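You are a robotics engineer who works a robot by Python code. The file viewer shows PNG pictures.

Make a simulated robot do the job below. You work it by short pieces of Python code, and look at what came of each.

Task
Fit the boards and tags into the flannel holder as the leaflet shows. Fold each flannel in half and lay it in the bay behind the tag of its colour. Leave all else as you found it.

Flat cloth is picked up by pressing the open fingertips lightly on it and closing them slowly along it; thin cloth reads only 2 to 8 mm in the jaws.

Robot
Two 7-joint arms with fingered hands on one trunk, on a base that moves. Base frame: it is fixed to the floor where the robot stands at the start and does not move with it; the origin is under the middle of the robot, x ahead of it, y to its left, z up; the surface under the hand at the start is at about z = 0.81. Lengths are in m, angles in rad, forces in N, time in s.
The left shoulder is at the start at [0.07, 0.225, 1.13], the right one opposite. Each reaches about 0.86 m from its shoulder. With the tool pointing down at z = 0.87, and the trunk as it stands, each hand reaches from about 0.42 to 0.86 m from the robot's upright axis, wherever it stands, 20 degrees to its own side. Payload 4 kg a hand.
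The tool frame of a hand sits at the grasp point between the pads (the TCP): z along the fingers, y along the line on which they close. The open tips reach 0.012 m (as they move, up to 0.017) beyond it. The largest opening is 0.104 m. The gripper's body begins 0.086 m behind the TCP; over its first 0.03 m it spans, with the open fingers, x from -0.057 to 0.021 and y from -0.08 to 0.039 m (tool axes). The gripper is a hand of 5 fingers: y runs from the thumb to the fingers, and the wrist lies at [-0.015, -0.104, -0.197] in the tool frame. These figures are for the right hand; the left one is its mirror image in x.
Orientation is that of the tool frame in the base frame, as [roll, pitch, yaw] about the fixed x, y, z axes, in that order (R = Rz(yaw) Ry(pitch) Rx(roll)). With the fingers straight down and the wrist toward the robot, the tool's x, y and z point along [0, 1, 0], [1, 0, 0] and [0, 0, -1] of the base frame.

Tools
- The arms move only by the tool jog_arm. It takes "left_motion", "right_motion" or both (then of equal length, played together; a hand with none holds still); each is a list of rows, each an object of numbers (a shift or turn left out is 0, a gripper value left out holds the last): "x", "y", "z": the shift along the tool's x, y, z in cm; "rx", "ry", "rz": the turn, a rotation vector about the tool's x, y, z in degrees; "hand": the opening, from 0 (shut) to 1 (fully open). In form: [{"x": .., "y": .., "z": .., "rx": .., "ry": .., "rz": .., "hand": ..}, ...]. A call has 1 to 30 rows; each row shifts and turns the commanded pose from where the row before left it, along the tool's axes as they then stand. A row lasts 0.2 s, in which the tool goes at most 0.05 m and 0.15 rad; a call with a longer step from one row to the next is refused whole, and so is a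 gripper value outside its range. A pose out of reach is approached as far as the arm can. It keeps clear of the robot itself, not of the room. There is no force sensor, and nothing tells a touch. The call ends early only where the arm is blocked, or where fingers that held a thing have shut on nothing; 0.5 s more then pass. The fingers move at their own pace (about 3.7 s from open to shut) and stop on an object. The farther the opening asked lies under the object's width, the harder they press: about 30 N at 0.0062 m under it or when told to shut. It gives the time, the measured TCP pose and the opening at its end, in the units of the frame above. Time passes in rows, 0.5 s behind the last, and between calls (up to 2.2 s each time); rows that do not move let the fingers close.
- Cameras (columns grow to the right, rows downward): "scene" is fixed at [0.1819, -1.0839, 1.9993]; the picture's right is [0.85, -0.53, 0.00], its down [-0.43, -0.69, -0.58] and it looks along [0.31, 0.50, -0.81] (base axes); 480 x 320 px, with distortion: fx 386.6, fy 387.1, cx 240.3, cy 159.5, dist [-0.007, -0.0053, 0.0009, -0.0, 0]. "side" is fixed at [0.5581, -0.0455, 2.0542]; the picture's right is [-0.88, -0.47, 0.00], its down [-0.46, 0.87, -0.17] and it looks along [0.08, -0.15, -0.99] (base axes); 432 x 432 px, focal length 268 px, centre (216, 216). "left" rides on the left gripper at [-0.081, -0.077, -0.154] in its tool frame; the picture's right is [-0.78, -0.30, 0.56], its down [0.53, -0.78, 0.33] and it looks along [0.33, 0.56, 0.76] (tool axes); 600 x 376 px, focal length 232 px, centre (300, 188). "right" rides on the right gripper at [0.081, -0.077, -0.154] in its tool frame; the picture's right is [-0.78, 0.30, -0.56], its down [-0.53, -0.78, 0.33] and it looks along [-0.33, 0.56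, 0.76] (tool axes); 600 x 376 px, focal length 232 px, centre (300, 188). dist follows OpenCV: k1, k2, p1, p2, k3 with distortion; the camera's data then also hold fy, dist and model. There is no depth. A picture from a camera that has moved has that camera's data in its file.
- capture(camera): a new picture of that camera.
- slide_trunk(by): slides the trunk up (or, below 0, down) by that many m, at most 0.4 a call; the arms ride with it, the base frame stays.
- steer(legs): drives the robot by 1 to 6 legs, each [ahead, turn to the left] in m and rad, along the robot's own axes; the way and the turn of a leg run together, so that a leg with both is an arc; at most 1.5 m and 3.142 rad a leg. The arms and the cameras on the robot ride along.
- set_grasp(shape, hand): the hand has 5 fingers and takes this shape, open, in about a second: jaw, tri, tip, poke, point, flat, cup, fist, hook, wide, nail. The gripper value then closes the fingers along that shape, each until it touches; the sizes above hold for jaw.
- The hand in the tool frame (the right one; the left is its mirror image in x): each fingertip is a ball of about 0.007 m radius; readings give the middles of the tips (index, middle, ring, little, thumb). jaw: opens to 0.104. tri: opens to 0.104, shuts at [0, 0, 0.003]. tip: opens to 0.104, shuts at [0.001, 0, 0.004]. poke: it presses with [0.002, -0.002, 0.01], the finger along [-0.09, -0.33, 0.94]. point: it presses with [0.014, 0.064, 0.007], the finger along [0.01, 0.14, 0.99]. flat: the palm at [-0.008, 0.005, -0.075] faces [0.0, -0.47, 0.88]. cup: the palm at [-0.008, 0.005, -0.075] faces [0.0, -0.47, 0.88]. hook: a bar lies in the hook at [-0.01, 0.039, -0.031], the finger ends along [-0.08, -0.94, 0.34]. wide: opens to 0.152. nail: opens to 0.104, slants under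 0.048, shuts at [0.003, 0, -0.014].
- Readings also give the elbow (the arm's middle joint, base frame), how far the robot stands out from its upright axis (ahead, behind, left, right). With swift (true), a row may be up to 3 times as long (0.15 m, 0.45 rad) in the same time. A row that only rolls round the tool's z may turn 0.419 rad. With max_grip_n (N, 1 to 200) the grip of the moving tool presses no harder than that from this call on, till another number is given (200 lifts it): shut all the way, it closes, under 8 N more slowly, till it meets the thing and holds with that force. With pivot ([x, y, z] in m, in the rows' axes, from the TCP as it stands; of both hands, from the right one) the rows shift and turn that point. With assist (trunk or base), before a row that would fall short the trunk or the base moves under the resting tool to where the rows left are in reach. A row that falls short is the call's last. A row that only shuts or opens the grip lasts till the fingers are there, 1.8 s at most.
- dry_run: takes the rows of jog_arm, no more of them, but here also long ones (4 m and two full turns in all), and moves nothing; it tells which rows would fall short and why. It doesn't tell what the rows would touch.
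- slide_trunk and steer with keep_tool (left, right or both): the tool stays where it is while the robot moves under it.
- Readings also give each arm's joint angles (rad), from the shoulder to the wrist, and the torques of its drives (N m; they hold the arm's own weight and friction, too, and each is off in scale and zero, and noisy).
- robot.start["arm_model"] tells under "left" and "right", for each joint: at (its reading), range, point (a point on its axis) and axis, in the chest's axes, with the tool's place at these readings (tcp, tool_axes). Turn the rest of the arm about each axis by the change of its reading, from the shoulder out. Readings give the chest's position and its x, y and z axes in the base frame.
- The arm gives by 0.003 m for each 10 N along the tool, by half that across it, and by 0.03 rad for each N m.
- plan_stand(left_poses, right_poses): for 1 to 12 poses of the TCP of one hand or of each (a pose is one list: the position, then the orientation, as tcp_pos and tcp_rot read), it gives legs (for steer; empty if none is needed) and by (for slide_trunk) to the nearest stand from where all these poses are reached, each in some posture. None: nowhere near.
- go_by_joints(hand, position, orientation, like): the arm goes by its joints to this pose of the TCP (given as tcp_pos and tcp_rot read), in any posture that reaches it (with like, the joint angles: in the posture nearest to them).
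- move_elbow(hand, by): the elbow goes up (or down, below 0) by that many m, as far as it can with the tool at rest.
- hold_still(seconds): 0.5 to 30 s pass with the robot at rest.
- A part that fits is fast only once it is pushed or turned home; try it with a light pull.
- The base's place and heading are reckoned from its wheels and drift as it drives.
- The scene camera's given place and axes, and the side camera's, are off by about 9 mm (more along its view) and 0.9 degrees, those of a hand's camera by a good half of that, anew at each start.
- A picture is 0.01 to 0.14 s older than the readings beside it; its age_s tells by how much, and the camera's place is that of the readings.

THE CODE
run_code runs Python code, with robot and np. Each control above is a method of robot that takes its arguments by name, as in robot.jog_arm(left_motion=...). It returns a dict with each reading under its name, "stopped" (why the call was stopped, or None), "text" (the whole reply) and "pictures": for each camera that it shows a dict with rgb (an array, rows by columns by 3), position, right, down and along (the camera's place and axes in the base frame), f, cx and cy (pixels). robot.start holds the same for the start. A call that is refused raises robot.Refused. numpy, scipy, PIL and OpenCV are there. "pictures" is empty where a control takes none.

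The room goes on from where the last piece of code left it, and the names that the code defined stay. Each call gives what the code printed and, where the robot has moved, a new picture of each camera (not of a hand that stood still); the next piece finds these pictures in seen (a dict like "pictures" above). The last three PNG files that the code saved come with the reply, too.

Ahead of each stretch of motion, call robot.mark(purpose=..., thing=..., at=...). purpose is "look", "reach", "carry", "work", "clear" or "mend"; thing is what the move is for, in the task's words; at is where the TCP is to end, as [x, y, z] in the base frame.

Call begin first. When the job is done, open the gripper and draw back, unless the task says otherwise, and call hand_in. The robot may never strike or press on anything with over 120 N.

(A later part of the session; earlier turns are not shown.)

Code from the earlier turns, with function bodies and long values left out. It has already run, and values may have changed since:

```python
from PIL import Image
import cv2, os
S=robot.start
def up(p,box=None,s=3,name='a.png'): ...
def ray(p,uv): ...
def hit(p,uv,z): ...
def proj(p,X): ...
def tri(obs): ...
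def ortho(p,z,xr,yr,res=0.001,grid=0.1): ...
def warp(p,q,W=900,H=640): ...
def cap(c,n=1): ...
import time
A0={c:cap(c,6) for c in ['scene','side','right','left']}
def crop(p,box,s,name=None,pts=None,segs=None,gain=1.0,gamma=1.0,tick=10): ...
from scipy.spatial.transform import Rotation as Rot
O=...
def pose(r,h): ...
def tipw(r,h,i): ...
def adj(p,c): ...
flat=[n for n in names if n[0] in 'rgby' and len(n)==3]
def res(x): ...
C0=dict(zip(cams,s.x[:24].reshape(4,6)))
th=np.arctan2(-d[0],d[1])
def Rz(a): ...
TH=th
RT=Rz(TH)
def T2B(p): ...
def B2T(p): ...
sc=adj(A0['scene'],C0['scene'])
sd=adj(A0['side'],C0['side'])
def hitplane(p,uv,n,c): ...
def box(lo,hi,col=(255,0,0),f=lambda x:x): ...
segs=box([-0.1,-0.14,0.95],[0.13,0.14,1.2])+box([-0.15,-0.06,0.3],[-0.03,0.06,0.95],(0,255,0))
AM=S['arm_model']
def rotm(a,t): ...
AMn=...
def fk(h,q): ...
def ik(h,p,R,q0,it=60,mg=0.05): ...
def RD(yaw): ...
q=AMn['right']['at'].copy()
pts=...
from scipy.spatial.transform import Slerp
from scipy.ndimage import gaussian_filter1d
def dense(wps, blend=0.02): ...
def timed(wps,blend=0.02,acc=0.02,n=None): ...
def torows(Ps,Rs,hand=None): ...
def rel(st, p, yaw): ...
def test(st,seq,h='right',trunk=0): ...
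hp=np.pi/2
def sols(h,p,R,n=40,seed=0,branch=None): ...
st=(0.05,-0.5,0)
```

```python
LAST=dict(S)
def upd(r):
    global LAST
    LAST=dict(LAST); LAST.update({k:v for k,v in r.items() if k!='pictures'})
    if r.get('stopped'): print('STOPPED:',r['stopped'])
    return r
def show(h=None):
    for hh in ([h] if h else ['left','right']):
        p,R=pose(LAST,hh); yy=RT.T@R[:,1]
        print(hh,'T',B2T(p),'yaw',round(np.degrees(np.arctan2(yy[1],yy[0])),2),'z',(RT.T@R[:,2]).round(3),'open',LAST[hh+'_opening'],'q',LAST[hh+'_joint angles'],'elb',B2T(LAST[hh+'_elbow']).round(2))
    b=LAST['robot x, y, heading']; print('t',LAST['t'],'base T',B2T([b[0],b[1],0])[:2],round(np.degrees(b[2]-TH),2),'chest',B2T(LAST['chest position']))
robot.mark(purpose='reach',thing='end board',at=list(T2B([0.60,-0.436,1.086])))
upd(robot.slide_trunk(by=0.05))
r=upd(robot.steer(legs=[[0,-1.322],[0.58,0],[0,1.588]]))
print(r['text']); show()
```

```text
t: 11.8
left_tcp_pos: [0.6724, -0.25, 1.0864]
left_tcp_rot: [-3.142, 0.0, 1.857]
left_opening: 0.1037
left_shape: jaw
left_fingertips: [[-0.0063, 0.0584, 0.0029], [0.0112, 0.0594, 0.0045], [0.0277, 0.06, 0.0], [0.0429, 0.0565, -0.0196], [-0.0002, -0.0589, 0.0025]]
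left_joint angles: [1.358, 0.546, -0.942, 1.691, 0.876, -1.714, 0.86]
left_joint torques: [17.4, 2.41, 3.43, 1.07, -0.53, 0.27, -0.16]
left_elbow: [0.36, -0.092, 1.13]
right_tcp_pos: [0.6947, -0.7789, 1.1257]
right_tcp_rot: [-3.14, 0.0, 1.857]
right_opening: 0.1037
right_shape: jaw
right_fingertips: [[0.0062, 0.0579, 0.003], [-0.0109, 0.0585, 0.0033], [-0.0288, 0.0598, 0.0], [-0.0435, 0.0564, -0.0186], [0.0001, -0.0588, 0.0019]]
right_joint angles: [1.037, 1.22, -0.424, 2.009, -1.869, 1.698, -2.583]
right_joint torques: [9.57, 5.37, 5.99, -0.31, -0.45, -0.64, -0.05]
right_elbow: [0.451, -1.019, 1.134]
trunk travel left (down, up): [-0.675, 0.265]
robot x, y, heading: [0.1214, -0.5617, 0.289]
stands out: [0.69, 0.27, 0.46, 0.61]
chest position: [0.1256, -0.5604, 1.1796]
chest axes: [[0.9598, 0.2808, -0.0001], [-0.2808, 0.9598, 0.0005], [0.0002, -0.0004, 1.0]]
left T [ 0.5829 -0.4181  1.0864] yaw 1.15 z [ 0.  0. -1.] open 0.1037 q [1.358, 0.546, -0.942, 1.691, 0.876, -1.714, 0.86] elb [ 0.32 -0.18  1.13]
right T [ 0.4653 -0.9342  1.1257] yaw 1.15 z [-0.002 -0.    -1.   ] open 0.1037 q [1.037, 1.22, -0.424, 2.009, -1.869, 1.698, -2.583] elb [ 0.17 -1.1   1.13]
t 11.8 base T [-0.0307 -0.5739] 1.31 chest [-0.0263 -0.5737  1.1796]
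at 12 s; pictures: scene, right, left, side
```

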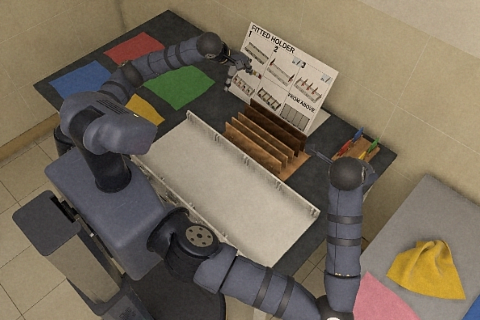

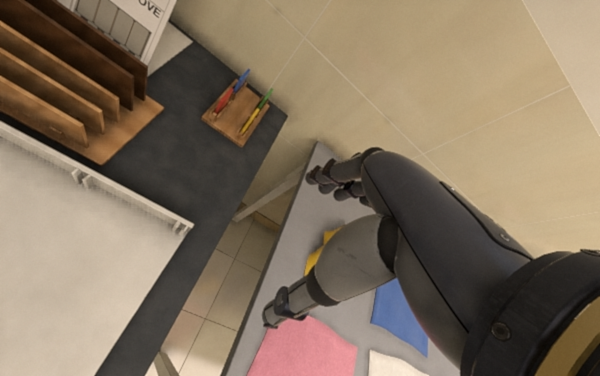

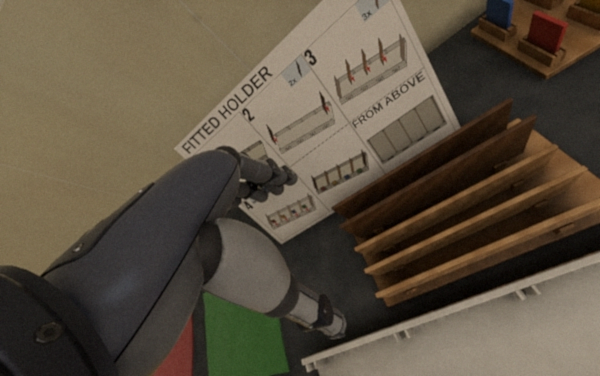

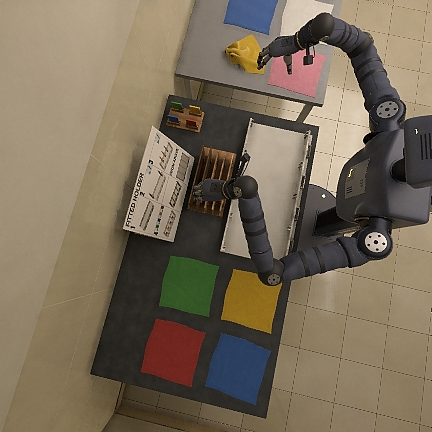

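```python
VW={}
def keep(name,c,n=6,ep=None):
    p=cap(c,n); p['cam']=c; p['ep']=EP if ep is None else ep
    if c in('left','right'): p['tcp']=pose(LAST,c)
    VW[name]=p; return p
for c in A0: A0[c]['cam']=c; A0[c]['ep']=0; VW[c+'0']=A0[c]
EP=1
for c in ['left','right','scene','side']: keep(c+'1',c,8)
crop(VW['left1'],(170,0,470,250),4.4,'a.png',gamma=0.6,tick=20)
crop(VW['left1'],(290,0,600,376),3.4,'b.png',gamma=0.6,tick=20)
crop(VW['right1'],(0,0,300,260),4.4,'c.png',gamma=0.7,tick=20)
```

```text
at 12 s; pictures: a.png, b.png, c.png
```

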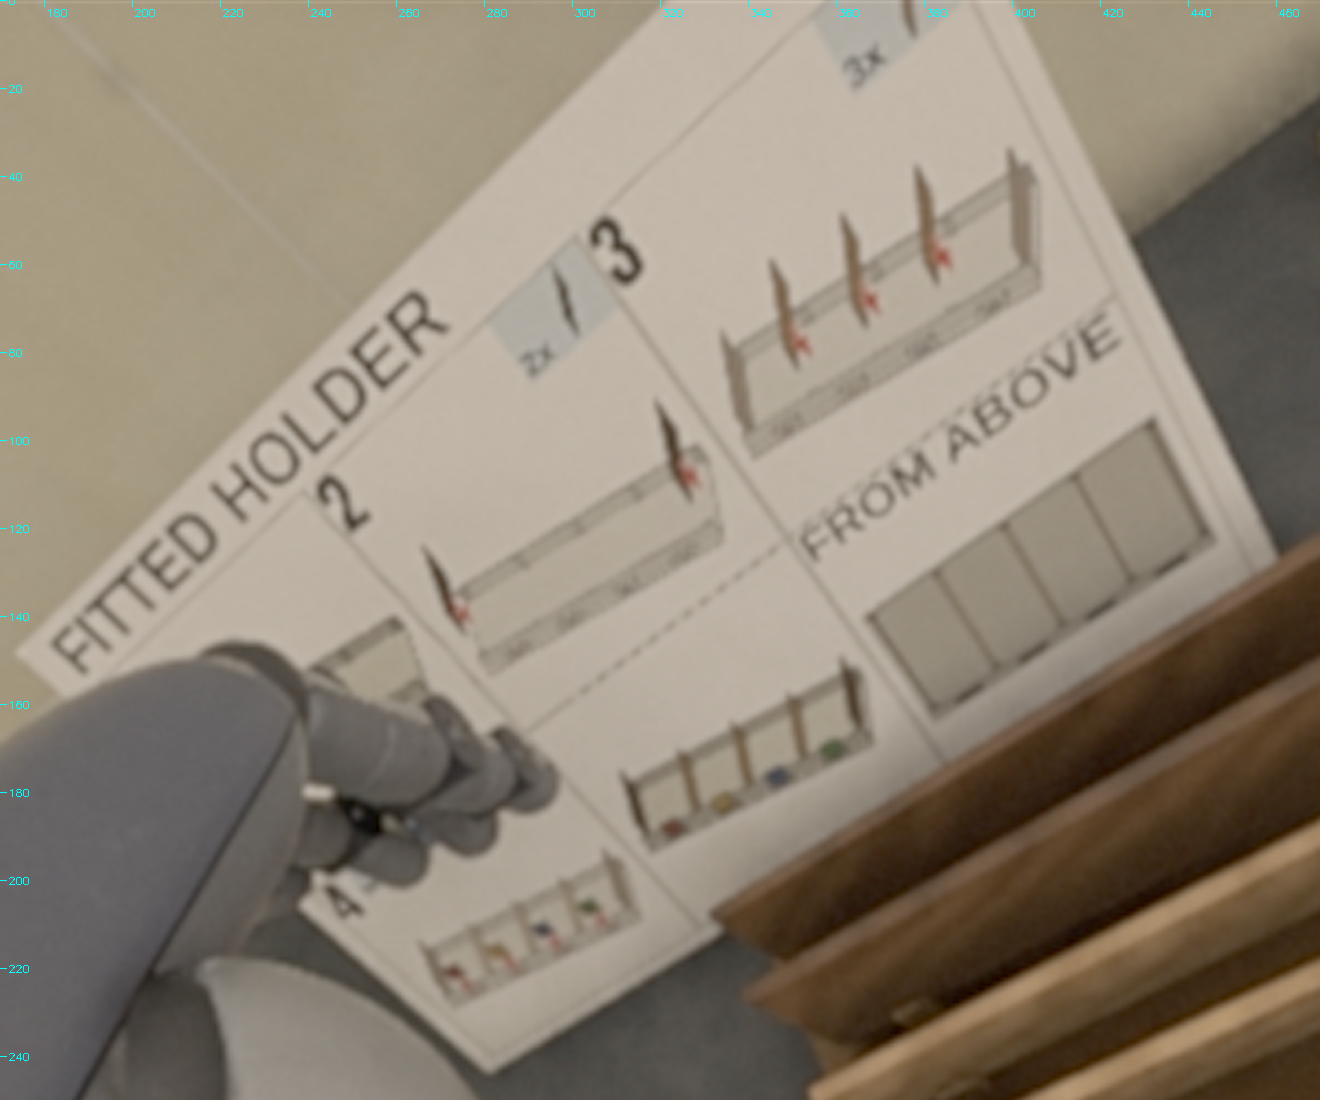

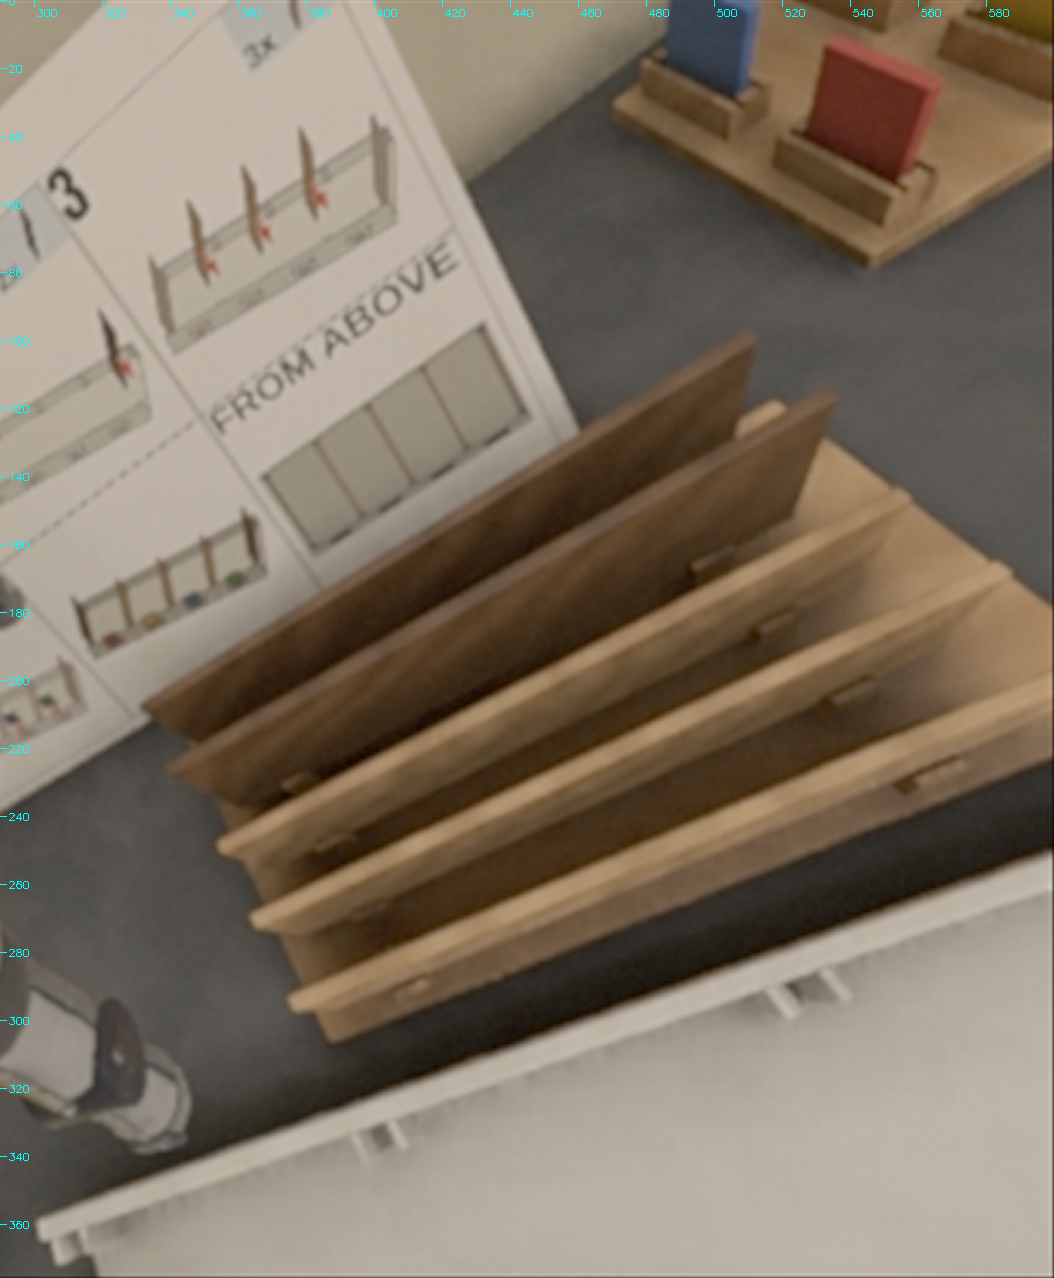

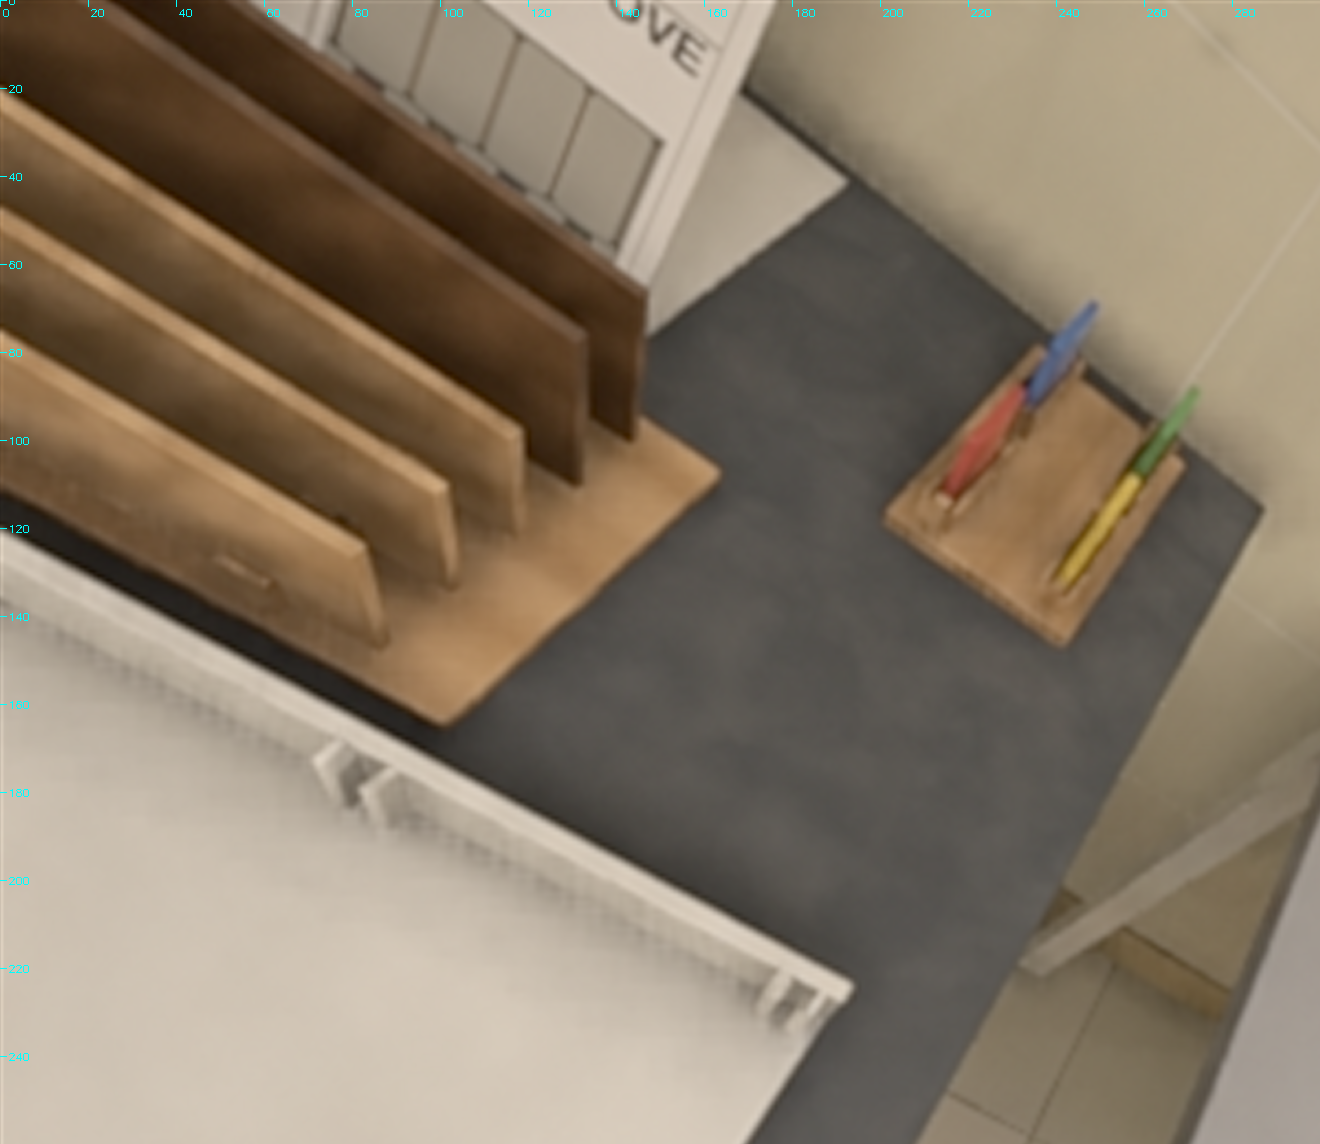

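```python
PT={c+'0':dict(O[c]) for c in O}
for v in PT.values():
    for k in ('Rth','Lth','Rix'): v.pop(k,None)
PT['left1']=dict(lTL=(173.2,148),lBL=(281.8,244.3),fTL=(367.3,140.2),fTR=(432.5,95.2),fBL=(382,163.2),d2L=(332.9,207.9),d2R=(510.9,98.8),d1L=(340,225.9),d1R=(534.1,116.5),l3L=(354.4,248.8),l3R=(555.6,145),l2L=(364.1,270),l2R=(585,166.8),l1L=(375.6,294.1),hBL=(300.9,359.4),kNL=(546.5,74.7),tr=(535,10.9),qFR=(519.1,117.6))
PT['right1']=dict(fTR=(150.7,32.5),fBL=(75,9.5),d2R=(146.8,66.1),d1R=(132.5,75.7),l3R=(118.4,97.7),l2R=(101.1,110.2),l1R=(82.3,124.1),qFR=(163.9,107),hBR=(194.3,224.3),tFR=(287.5,115.5),kNL=(201.1,116.6),kNR=(241.1,145.7),kFR=(269.5,105.2),tb=(248.9,68.9),tg=(271.8,88.2),lfR=(193.2,41.4))
PT['right0'].update(fTL=(273.5,73.2),fTR=(315.3,98.7))
PT['scene0'].update(fTL=(284.9,103),fTR=(309.4,118.9),fBL=(279.6,114.7),qFR=(311.7,154.3),lfR=(330.7,115),l2R=(287.1,156.9),l1R=(280.6,162.9),kFR=(379.9,148.1))
PAR={};SIG={};PRI={}
def addp(n,v,s=None):
    PAR[n]=np.atleast_1d(np.array(v,float)).copy(); PRI[n]=PAR[n].copy(); SIG[n]=np.ones_like(PAR[n])*(np.array(s) if s is not None else 1.0)
for c in C0:
    k=1 if c in('scene','side') else 0.55
    addp('c_'+c,np.zeros(6),[0.006*k]*3+[0.010*k]*3); PAR['c_'+c]=C0[c].copy()
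addp('e0',np.zeros(3),[0.02,0.02,0.03])
REF=1
def cam(v,par=None):
    "corrected camera of a view, in the table frame"
    par=par or PAR; p=VW[v] if isinstance(v,str) else v
    q=adj(p,par['c_'+p['cam']]); e=par.get('e%d'%p['ep'],np.zeros(3)) if p['cam'] in('left','right') else np.zeros(3)
    R=Rz(e[2])@RT.T
    q['position']=R@q['position']+[e[0],e[1],0]
    for k in('right','down','along'): q[k]=R@q[k]
    return q
addp('zt',0.806,0.005)
# holder: centre of the back wall's inner face; dims
addp('H',[0.507,-0.551,0],[0.05,0.05,0.05]); addp('hL',0.652,0.02); addp('htw',0.006,0.002); addp('hzw',0.851,0.01); addp('hzf',0.812,0.005)
addp('hD',0.278,0.02); addp('hlip',0.309,0.02)
BN=['l1','l2','l3','d1','d2']
for n,u in zip(BN,[0.556,0.588,0.623,0.658,0.693]): addp('B'+n,[u,-0.533,0],[0.03,0.03,0.03])
addp('bL',0.274,0.01); addp('bzl',0.881,0.01); addp('bzd',0.905,0.01); addp('bt',0.006,0.002)
def HP(par,a,b,z):
    H=par['H'];c,s=np.cos(H[2]),np.sin(H[2]);return np.array([H[0]+c*a-s*b,H[1]+s*a+c*b,z])
def geom(par):
    g={k[2:]:v for k,v in par.items() if k.startswith('p_')}
    L=par['hL'][0]/2;tw=par['htw'][0];zw=par['hzw'][0];zf=par['hzf'][0];D=par['hD'][0];lp=par['hlip'][0]
    for s,n in((1,'L'),(-1,'R')):
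        g['hB'+n]=HP(par,tw,s*L,zw);g['hBi'+n]=HP(par,0,s*L,zw);g['hF'+n]=HP(par,-lp,s*L,zf);g['hBf'+n]=HP(par,0,s*L,zf)
        g['hWi'+n]=HP(par,-D,s*L,zw);g['hWo'+n]=HP(par,-D-tw,s*L,zw);g['hWf'+n]=HP(par,-D,s*L,zf)
        for b in BN:
            B=par['B'+b];z=par['bzl' if b[0]=='l' else 'bzd'][0];l=s*par['bL'][0]/2
            g[b+n]=np.array([B[0]-np.sin(B[2])*l,B[1]+np.cos(B[2])*l,z])
            for t,m in((1,'f'),(-1,'n')): g[b+n+m]=g[b+n]+t*par['bt'][0]/2*np.array([np.cos(B[2]),np.sin(B[2]),0])
    for f in GEOX: f(par,g)
    return g
GEOX=[]; ED={}; CONS=[]
def addfree():
    g=geom(PAR)
    for n in sorted({n for v in PT.values() for n in v}):
        if n not in g:
            ob=[(cam(v),PT[v][n]) for v in PT if n in PT[v]]
            if len(ob)>1: addp('p_'+n,tri(ob)[0],0.05)
addfree()
CONS.append(lambda par,g:[(g[n][2]-par['zt'][0]-0.002)/0.001 for n in flat]+[(g[n][2]-par['zt'][0])/0.001 for n in('tFR','tNR')])
def resid(par,detail=False):
    g=geom(par);r=[];dt={}
    for v in VW:
        if v not in PT and v not in ED: continue
        q=cam(v,par)
        if v in PT:
            ns=[n for n in PT[v] if n in g]
            if ns:
                e=proj(q,np.array([g[n] for n in ns]))-np.array([PT[v][n] for n in ns]); r.append(e.ravel()/0.6)
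                if detail: dt[v]={n:x.round(1).tolist() for n,x in zip(ns,e) if np.abs(x).max()>1.0}
        for (a,b),(nx,w) in ED.get(v,{}).items():
            # nx: normalised image points
            A=g[a]-q['position'];B=g[b]-q['position'];n=np.cross(A,B);n=np.array([n@q['right'],n@q['down'],n@q['along']]);n/=np.hypot(n[0],n[1])
            e=(nx@n[:2]+n[2])*q['f']; r.append(e*w)
            if detail and np.abs(e).max()>0.45: dt.setdefault(v,{})[a+'-'+b]=e.round(2).tolist()
    for f in CONS: r.append(np.array(f(par,g)))
    return dt if detail else np.concatenate(r)
def solve(keys=None,verbose=True):
    keys=keys or list(PAR); sz=np.cumsum([0]+[len(PAR[k]) for k in keys])
    def un(x):
        p=dict(PAR)
        for i,k in enumerate(keys): p[k]=x[sz[i]:sz[i+1]]
        return p
    pr=np.concatenate([PRI[k] for k in keys]);sg=np.concatenate([SIG[k] for k in keys])
    x=np.concatenate([PAR[k] for k in keys])
    for it in range(5):
        r0=resid(un(x)); J=np.zeros((len(r0),len(x)))
        for i in range(len(x)):
            y=x.copy();y[i]+=1e-5;J[:,i]=(resid(un(y))-r0)/1e-5
        dx=np.zeros(len(x))
        for k in range(8):
            w=1/(1+((r0+J@dx)/2)**2) if it>0 else 1/np.sqrt(1+((r0+J@dx)/2)**2)
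            Hh=J.T@(J*w[:,None])+np.diag(1/sg**2); dx=-np.linalg.solve(Hh,J.T@(w*r0)+(x-pr)/sg**2)
        x=x+dx
        if np.abs(dx).max()<5e-5 and it>0: break
    PAR.update({k:v.copy() for k,v in un(x).items()}); sdv=np.sqrt(np.diag(np.linalg.inv(Hh)))
    if verbose:
        print('rms',np.sqrt(np.mean(r0**2)))
        for i,k in enumerate(keys):
            if not k.startswith('p_'): print(k,PAR[k],'+-',(sdv[sz[i]:sz[i+1]]*1000).round(1))
t0=time.time();solve();print(time.time()-t0);print(resid(PAR,True))
```

```text
rms 0.5192971958962688
c_scene [-0.0019  0.0029 -0.0017 -0.0114 -0.0028 -0.0148] +- [4.2 4.3 4.2 3.  2.9 3. ]
c_side [ 0.0015  0.0032  0.0028 -0.0118  0.0079 -0.0138] +- [4.6 4.2 3.8 3.2 3.9 3.4]
c_left [ 0.0012 -0.0038  0.0048  0.0035 -0.0012  0.0054] +- [2.3 2.3 2.  3.8 4.  3.1]
c_right [ 0.0009  0.     -0.0039  0.0016  0.0002  0.0026] +- [2.3 2.4 2.1 3.6 2.9 3.3]
e0 [-0.0104 -0.0035  0.0093] +- [1.9 2.7 2.9]
zt [0.8049] +- [2.6]
H [ 0.4981 -0.5518  0.0057] +- [3.2 2.4 3.5]
hL [0.6527] +- [2.7]
htw [0.006] +- [2.]
hzw [0.8537] +- [2.9]
hzf [0.8135] +- [3.6]
hD [0.278] +- [20.]
hlip [0.3087] +- [3.1]
Bl1 [ 0.5463 -0.5323  0.0064] +- [2.5 2.4 5.1]
Bl2 [ 0.5806 -0.5321  0.0057] +- [2.5 2.4 4.4]
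Bl3 [ 0.6156 -0.5319  0.0073] +- [2.5 2.4 4.6]
Bd1 [ 0.6504 -0.5313  0.0048] +- [2.6 2.5 4.9]
Bd2 [ 0.685  -0.5315  0.0094] +- [2.6 2.5 5.2]
bL [0.274] +- [1.2]
bzl [0.8814] +- [2.3]
bzd [0.9048] +- [2.3]
bt [0.006] +- [2.]
0.28785252571105957
{'scene0': {}, 'side0': {}, 'right0': {}, 'left0': {}, 'left1': {'kNL': [0.3, 1.3]}, 'right1': {}}
at 12 s; pictures: none, as the robot has not moved
```

```python
def W2B(p,R=None):
    "model (table) frame -> base frame of the present stand"
    e=PAR.get('e%d'%EP,np.zeros(3)); M=RT@Rz(e[2]).T
    pb=M@(np.array(p,float)-[e[0],e[1],0])
    return pb if R is None else (pb,M@R)
def B2W(p,R=None):
    e=PAR.get('e%d'%EP,np.zeros(3)); M=Rz(e[2])@RT.T
    pw=M@np.array(p,float)+[e[0],e[1],0]
    return pw if R is None else (pw,M@R)
def cur(h): return B2W(*pose(LAST,h))
CMD={}
def plan(h,wps,hand=None,blend=0.02,n=None,acc=0.02,start=None):
    st=start or CMD.get(h) or pose(LAST,h)
    W=[st]+[W2B(w[0],w[1] if np.ndim(w[1])==2 else RD(w[1]))+tuple(w[2:]) for w in wps]
    Ps,Rs=timed(W,blend,acc,n)
    return torows(Ps,Rs,hand),(Ps[-1],Rs[-1])
def run(rows,**kw):
    n=len(next(iter(rows.values())))
    for i in range(0,n,30):
        r=upd(robot.jog_arm(**{h+'_motion':v[i:i+30] for h,v in rows.items()},**kw))
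        if r.get('stopped'): CMD.clear(); print(r['text']); return r
    return r
def go(h,wps,hand=None,blend=0.02,mark=None,extra=[],pre=[],dry=False,acc=0.02,**kw):
    rows,end=plan(h,wps,hand,blend,acc=acc); rows=pre+rows+extra
    if len(rows)<=30:
        d=robot.dry_run(**{h+'_motion':rows})['text'].split('\n')[0]
        if dry or 'every row' not in d: print(len(rows),'rows;',d); return None
    if mark: robot.mark(purpose=mark[0],thing=mark[1],at=[float(a) for a in end[0]])
    CMD[h]=end; r=run({h:rows},**kw)
    p,R=pose(LAST,h); print(len(rows),'rows; err mm',((B2W(p)-B2W(end[0]))*1000).round(1),'rot deg',np.degrees(Rot.from_matrix(RT.T@R@end[1].T@RT).as_rotvec()).round(2)); st_(h)
    return r
def st_(h):
    p,R=cur(h); print(h,p,'yaw',round(np.degrees(np.arctan2(R[1,1],R[0,1])),2),'open',LAST[h+'_opening'],'q',LAST[h+'_joint angles'],'tq',LAST[h+'_joint torques'],'elb',B2W(LAST[h+'_elbow']).round(2),'chest z',LAST['chest position'][2],'t',LAST['t'])
r=go('left',[((0.6504,-0.5315,0.955),0.005)],hand=0.25,mark=('reach','end board'),extra=[{}]*3)
print(LAST['left_fingertips'])
keep('left2','left',8)
crop(VW['left2'],(0,0,600,376),2.3,'a.png',gamma=0.6,tick=20)
```

```text
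10 rows; err mm [ 0.4 -0.1 -0.7] rot deg [-0.23  0.09 -0.12]
left [ 0.6508 -0.5316  0.9543] yaw 0.17 open 0.0255 q [1.232, 0.22, -1.103, 1.293, 0.63, -1.422, 0.894] tq [18.26, 1.93, 3.18, 2.94, -0.53, 0.31, -0.1] elb [ 0.35 -0.29  1.08] chest z 1.1796 t 13.8
[[-0.0057, 0.0201, 0.0049], [0.0112, 0.0198, 0.0032], [0.0265, 0.0211, 0.0], [0.0433, 0.0235, -0.0118], [0.0007, -0.0206, 0.0027]]
at 14 s; pictures: scene, left, side, a.png
```

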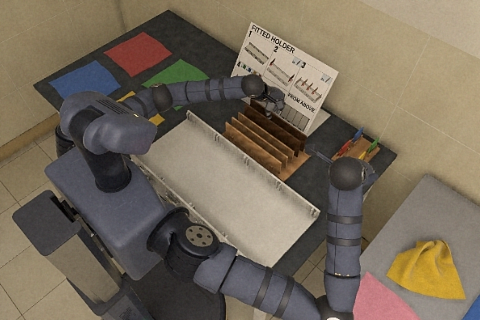

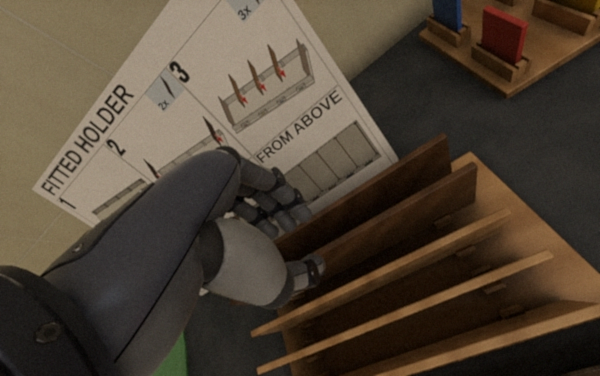

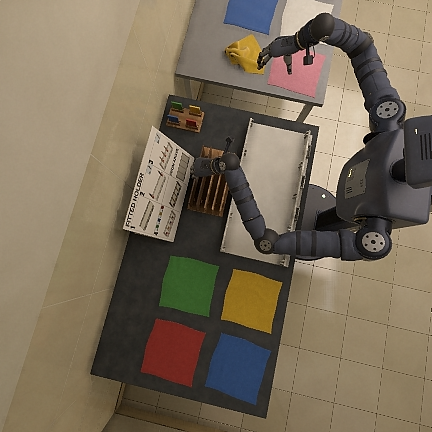

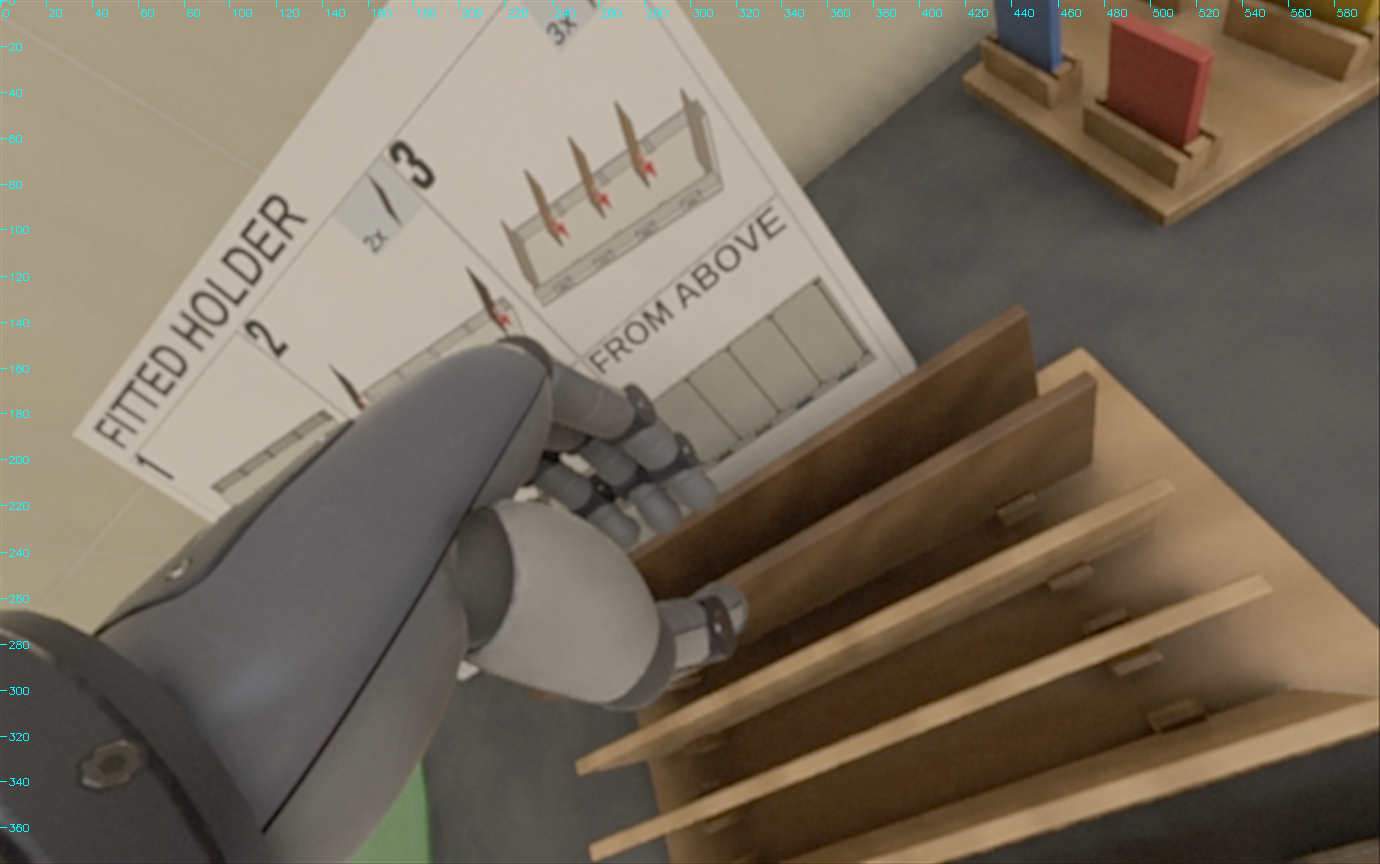

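```python
from scipy.ndimage import map_coordinates
def handmask(p):
    m=np.zeros(p['rgb'].shape[:2],np.uint8)
    if p['cam'] in('left','right'):
        poly=np.array([(0,258),(45,268),(140,185),(200,143),(235,140),(275,155),(305,165),(320,210),(332,262),(352,320),(340,345),(290,325),(200,300),(150,376),(0,376)])
        if p['cam']=='right': poly=np.c_[599-poly[:,0],poly[:,1]]
        cv2.fillPoly(m,[poly.astype(np.int32)],1)
    return m
def findedge(q,A,B,t0=0.03,t1=0.97,rad=2.5,pol=0,mask=None,ming=2.0,step=4):
    ts=np.linspace(t0,t1,400);uv=proj(q,A+ts[:,None]*(B-A));H,W=q['rgb'].shape[:2]
    ok=(uv[:,0]>5)&(uv[:,0]<W-6)&(uv[:,1]>5)&(uv[:,1]<H-6);uv=uv[ok]
    if len(uv)<3: return None
    L=np.linalg.norm(uv[-1]-uv[0]);n=max(3,int(L/step));tg=(uv[-1]-uv[0])/max(L,1e-6);nr=np.array([-tg[1],tg[0]])
    s_=(uv-uv[0])@tg; ss=np.linspace(0,L,n); c=np.c_[np.interp(ss,s_,uv[:,0]),np.interp(ss,s_,uv[:,1])]
    if mask is not None: c=c[mask[c[:,1].astype(int),c[:,0].astype(int)]==0]
    if len(c)<3: return None
    o=np.arange(-rad-1,rad+1.01,0.125);a=np.linspace(-1.5,1.5,4)*min(1,L/12)
    G=c[:,None,None,:]+o[None,:,None,None]*nr+a[None,None,:,None]*tg
    im=q['rgb'].astype(float)
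    pr=np.stack([map_coordinates(im[...,k],[G[...,1],G[...,0]],order=3,mode='nearest').mean(2) for k in range(3)],-1)
    gr=gaussian_filter1d(pr,4,axis=1,order=1,mode='nearest')*8
    mg=np.linalg.norm(gr,axis=2)/np.sqrt(3) if pol==0 else gr.mean(2)*pol
    out=[]
    for i in range(len(c)):
        m=mg[i];pk=[j for j in range(8,len(o)-8) if m[j]>=m[j-1] and m[j]>m[j+1] and m[j]>ming]
        if not pk: continue
        j=max(pk,key=lambda j:m[j]*np.exp(-o[j]**2/(2*rad**2)))
        dj=0.5*(m[j-1]-m[j+1])/(m[j-1]-2*m[j]+m[j+1]); out.append((c[i]+(o[j]+dj*0.125)*nr))
    if len(out)<3: return None
    out=np.array(out); d=ray(q,out); nx=np.c_[d@q['right'],d@q['down']]/(d@q['along'])[:,None]; px=nx*q['f']
    s_=px@tg;e=px@nr;best=None
    for i in range(len(px)):
        for j in range(i+1,len(px),max(1,len(px)//12)):
            if abs(s_[j]-s_[i])<0.25*np.ptp(s_): continue
            k=(e[j]-e[i])/(s_[j]-s_[i]);inl=np.abs(e-e[i]-k*(s_-s_[i]))<0.35
            if best is None or inl.sum()>best.sum(): best=inl
    if best is None or best.sum()<3 or best.sum()<0.45*len(c): return None
    k=np.polyfit(s_[best],e[best],1);m_,sd_=s_[best].mean(),s_[best].std();se=np.array([m_-sd_,m_+sd_])
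    P2=se[:,None]*tg+np.polyval(k,se)[:,None]*nr
    return P2/q['f'],min(1/0.25,np.sqrt(best.sum())/0.7)
def edges(v,lst,rad=2.5,usemask=True):
    g=geom(PAR);q=cam(v);m=handmask(VW[v]) if usemask else None;ED.setdefault(v,{});miss=[]
    for e in lst:
        r=findedge(q,g[e[0]],g[e[1]],*(e[2:4] if len(e)>2 else (0.03,0.97)),rad=rad,mask=m)
        if r is None: miss.append(e[:2]); ED[v].pop(tuple(e[:2]),None)
        else: ED[v][tuple(e[:2])]=r
    if miss: print(v,'missed',miss)
PT['left2']=dict(lTL=(31.3,188.7),fTR=(356.5,120.4),d2R=(444.8,135),d1R=(474.8,164),l3L=(251,333.7),l3R=(507.4,210.2),l2L=(257.4,370.7),l2R=(549.8,252.8),qFR=(470.4,150.9),kNL=(507,93),tr=(486,6.5))
PT['left1']['kFL']=(470,30.3);PT['left2']['kFL']=(418.7,33);PT['right1']['kFL']=(236,78.5)
PT['side0']['lBR']=(194.7,157.2);PT['side0']['qNR']=(236,153.7);PT['right1']['qNR']=(101.4,164.1);PT['side0']['qNL']=(222,216.5)
addp('p_lBR',[0.722,-0.634,0.808],0.02)
addfree();solve(verbose=False)
q=cam('left2');p,R=cur('left')
prof={'index':(-0.006,[(240,160),(250,163),(276,170),(283,180),(297,190),(311,208),(310,217),(300,222),(285,205),(270,192),(245,186)]),'thumb':(0,[(322,258),(325,268),(318,283),(296,293),(275,308),(290,262),(310,255)])}
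for k,(x0,uv) in prof.items():
    W=hitplane(q,uv,R[:,0],p@R[:,0]+x0);print(k,((W-p)@R)[:,1:].round(3).tolist())
LE=[('lTL','lTR'),('lTL','lBL'),('lTR','lBR')]
edges('left0',[('lTL','lBL'),('lBL','lBR',0.03,0.38)])
edges('left1',[('lTL','lTR'),('lTR','lBR',0.03,0.8),('lBL','lBR',0.03,0.25),('hBL','hBR'),('hBiL','hBiR'),('d2Lf','d2Rf'),('qFR','qNR')])
edges('left2',[('lTL','lTR'),('lTR','lBR',0.03,0.7),('lTL','lBL'),('d2Lf','d2Rf'),('qFR','qNR'),('l2Lf','l2Rf'),('l2Ln','l2Rn'),('l3Lf','l3Rf'),('l1Ln','l1Rn')])
edges('right0',[('lTR','lBR',0.03,0.7),('lTL','lBL'),('lBL','lBR',0.03,0.3),('hBL','hBR',0.02,0.75),('d2Lf','d2Rf'),('hFL','hBfL'),('hFR','hBfR',0.2,0.6)]+[(b+'Lf',b+'Rf') for b in('l1','l2','l3')])
edges('right1',[('lTR','lBR',0.03,0.7),('hBL','hBR'),('d2Lf','d2Rf'),('hFR','hBfR'),('qFR','qNR')]+[(b+'Lf',b+'Rf') for b in('l1','l2','l3')])
edges('scene0',[('lTL','lTR'),('lTL','lBL'),('lTR','lBR',0.03,0.7),('hBL','hBR',0.15,0.97),('hFL','hFR',0.35,0.97),('hFR','hBfR',0.2,0.9),('qFR','qNR',0.05,0.9),('d2Lf','d2Rf')])
edges('side0',LE+[('lBL','lBR'),('hBL','hBR'),('hFR','hBfR',0.2,0.9),('hFL','hBfL',0.2,0.9),('qFR','qNR',0.3,0.95)])
solve();print(resid(PAR,True))
```

```text
index [[0.048, -0.057], [0.051, -0.047], [0.063, -0.012], [0.054, -0.005], [0.051, 0.015], [0.035, 0.031], [0.022, 0.021], [0.011, -0.001], [0.023, -0.016], [0.03, -0.031], [0.024, -0.058]]
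thumb [[-0.014, 0.027], [-0.023, 0.026], [-0.035, 0.006], [-0.042, -0.026], [-0.049, -0.048], [-0.022, -0.022], [-0.013, 0.008]]
left1 missed [('lBL', 'lBR')]
rms 0.5593482597484126
c_scene [-0.0014  0.0025 -0.0049 -0.0118 -0.0028 -0.0158] +- [3.7 4.  2.9 2.7 2.6 2.2]
c_side [ 0.0046  0.0062  0.002  -0.0101  0.0056 -0.0152] +- [3.8 3.5 2.6 2.5 3.1 2.6]
c_left [ 0.0018 -0.004   0.005   0.0027 -0.0027  0.0056] +- [2.  2.1 1.9 2.4 1.2 1.7]
c_right [ 0.0015 -0.0009 -0.0034  0.0013  0.0003  0.0028] +- [2.1 2.1 1.9 2.2 2.  2.4]
e0 [-0.0115 -0.0028  0.0098] +- [1.3 1.5 1.5]
zt [0.8046] +- [2.1]
H [ 0.4969 -0.5514  0.0079] +- [2.3 2.1 2.4]
hL [0.6534] +- [1.3]
htw [0.0083] +- [0.3]
hzw [0.853] +- [2.]
hzf [0.8127] +- [2.]
hD [0.278] +- [20.]
hlip [0.3097] +- [1.1]
Bl1 [ 0.5461 -0.5322  0.009 ] +- [2.2 2.2 2.7]
Bl2 [ 0.5809 -0.532   0.0084] +- [2.3 2.1 2.5]
Bl3 [ 0.6158 -0.5315  0.0076] +- [2.3 2.2 2.8]
Bd1 [ 0.651  -0.5314  0.0052] +- [2.3 2.2 4. ]
Bd2 [ 0.6855 -0.5312  0.0097] +- [2.3 2.2 3.2]
bL [0.2745] +- [0.6]
bzl [0.8804] +- [1.8]
bzd [0.904] +- [1.9]
bt [0.0061] +- [0.2]
{'scene0': {'l1L': [-1.2, -0.5], 'tr': [-1.5, 0.5]}, 'side0': {}, 'right0': {}, 'left0': {}, 'left1': {'fBL': [-0.2, -1.1], 'd2L': [-1.0, 0.2], 'd1R': [0.4, -1.1]}, 'right1': {'d1R': [-0.1, 1.6], 'l3R': [-1.4, 0.5]}, 'left2': {}}
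at 14 s; pictures: none, as the robot has not moved
```

```python
q=cam('left2');p,R=cur('left')
for nm,x0,uv in [('MCP',-0.013,(228,168)),('PIP',-0.010,(273,182)),('DIP',-0.008,(291,200)),('tip',-0.0057,(302,213)),('thIP',-0.001,(303,274)),('thMP',-0.002,(268,275))]:
    W=hitplane(q,[uv],R[:,0],p@R[:,0]+x0);print(nm,((W-p)@R).round(4))
tips=[p+R@np.array(t) for t in LAST['left_fingertips']]
print(proj(q,np.array(tips)))
g=geom(PAR)
crop(q,(220,140,360,320),6,'a.png',gamma=0.5,pts=tips,segs=[(g['d1Lf'],g['d1Rf']),(g['d1Ln'],g['d1Rn']),(g['d2Lf'],g['d2Rf'])])
keep('scene2','scene',8)
crop(cam('scene2'),(240,60,320,130),12,'b.png',gamma=0.6,pts=tips)
```

```text
MCP [[-0.013   0.0239 -0.0768]]
PIP [[-0.01    0.0379 -0.0283]]
DIP [[-0.008   0.0301 -0.0058]]
tip [[-0.0057  0.0234  0.0101]]
thIP [[-0.001  -0.0299 -0.0115]]
thMP [[-0.002  -0.0328 -0.0492]]
[[299.7483 214.6638]
 [283.6138 224.3479]
 [267.9163 230.8446]
 [244.197  235.1158]
 [307.8447 263.774 ]]
at 14 s; pictures: a.png, b.png
```

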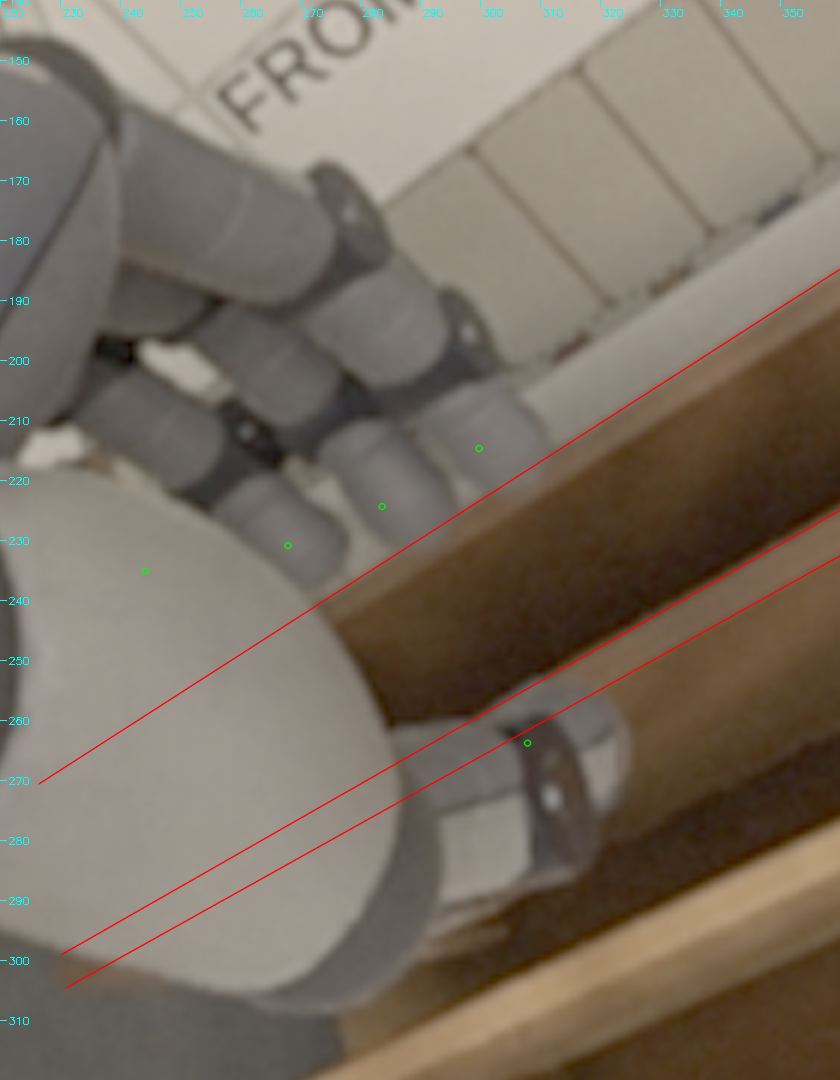

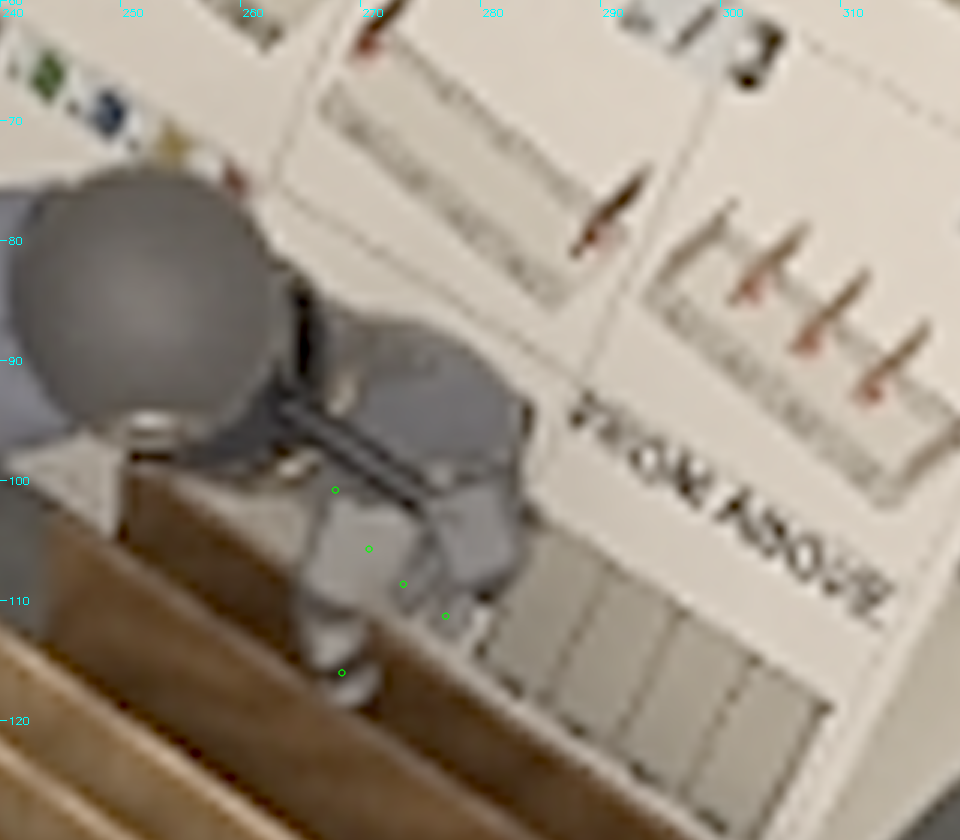

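```python
r=go('left',[((0.6492,-0.5314,0.925),0.008,0.02),((0.6492,-0.5314,0.8975),0.008,0.01)],hand=0.14,mark=('reach','end board'),blend=0.005)
print(LAST['left_fingertips'])
keep('left3','left',6)
p,R=cur('left');tips=[p+R@np.array(t) for t in LAST['left_fingertips']]
crop(cam('left3'),(200,120,420,330),5,'a.png',gamma=0.5,pts=tips,segs=[(g['d1Lf'],g['d1Rf']),(g['d1Ln'],g['d1Rn']),(g['d2Lf'],g['d2Rf'])])
```

```text
5 rows; err mm [-0.3 -0.   0.9] rot deg [-0.23  0.2   0.11]
left [ 0.6489 -0.5314  0.8984] yaw 0.57 open 0.0156 q [1.159, 0.225, -1.159, 1.269, 0.581, -1.33, 0.935] tq [18.37, 1.62, 3.13, 3.01, -0.49, 0.24, -0.12] elb [ 0.34 -0.29  1.06] chest z 1.1794 t 15.8
[[-0.006, 0.0151, 0.0037], [0.011, 0.014, 0.0037], [0.027, 0.0152, 0.0002], [0.0427, 0.0174, -0.0124], [0.0, -0.0154, 0.0026]]
at 16 s; pictures: scene, left, side, a.png
```

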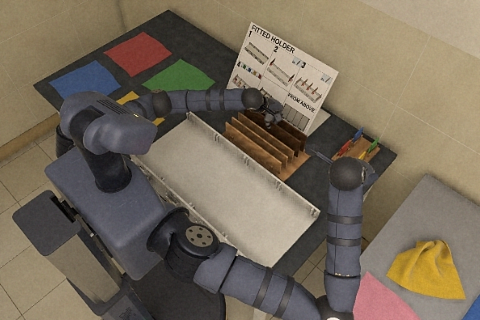

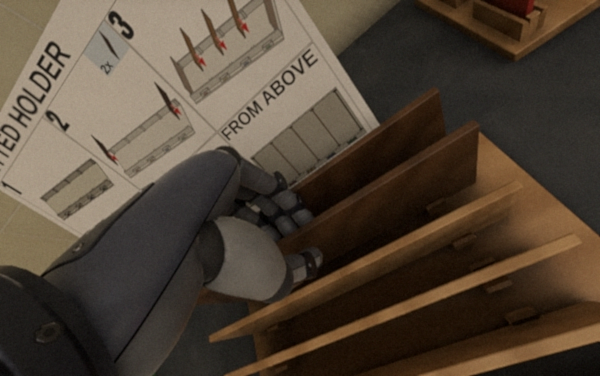

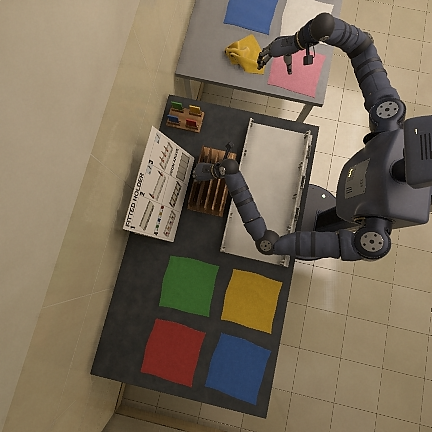

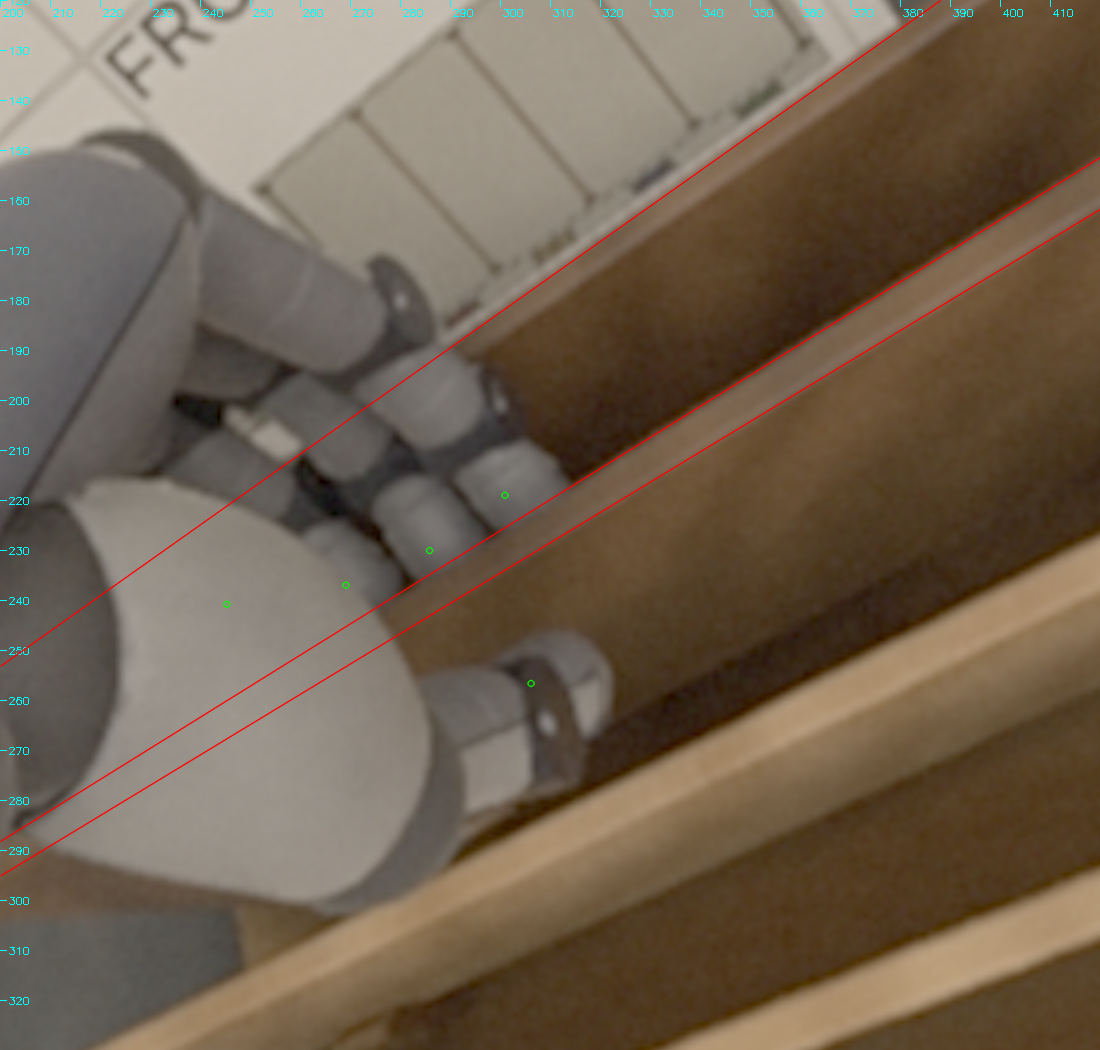

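```python
def tipsW(v,tips):
    p=VW[v]; e=PAR.get('e%d'%p['ep'],np.zeros(3)); M=Rz(e[2])@RT.T
    P_,R_=p['tcp']; return [M@(P_+R_@np.array(t))+[e[0],e[1],0] for t in tips]
def circ(q,c,r=0.007):
    d=c-q['position'];d/=np.linalg.norm(d);a=np.cross(d,[0,0,1]);a/=np.linalg.norm(a);b=np.cross(d,a)
    P_=[c+r*(np.cos(t)*a+np.sin(t)*b) for t in np.linspace(0,2*np.pi,25)];return [(P_[i],P_[i+1],(0,255,0)) for i in range(24)]
ims=[]
for v,h in(('left1','left'),('right1','right')):
    q=cam(v);tp=tipsW(v,S[h+'_fingertips']);sg=sum([circ(q,c) for c in tp],[])
    b1=(255,155,315,205) if h=='left' else (285,155,345,205); b2=(300,295,360,345) if h=='left' else (240,295,300,345)
    ims.append(np.hstack([crop(q,b,10,segs=sg,gamma=0.5) for b in(b1,b2)]))
Image.fromarray(np.vstack(ims)).save('a.png')
```

```text
at 16 s; pictures: a.png
```

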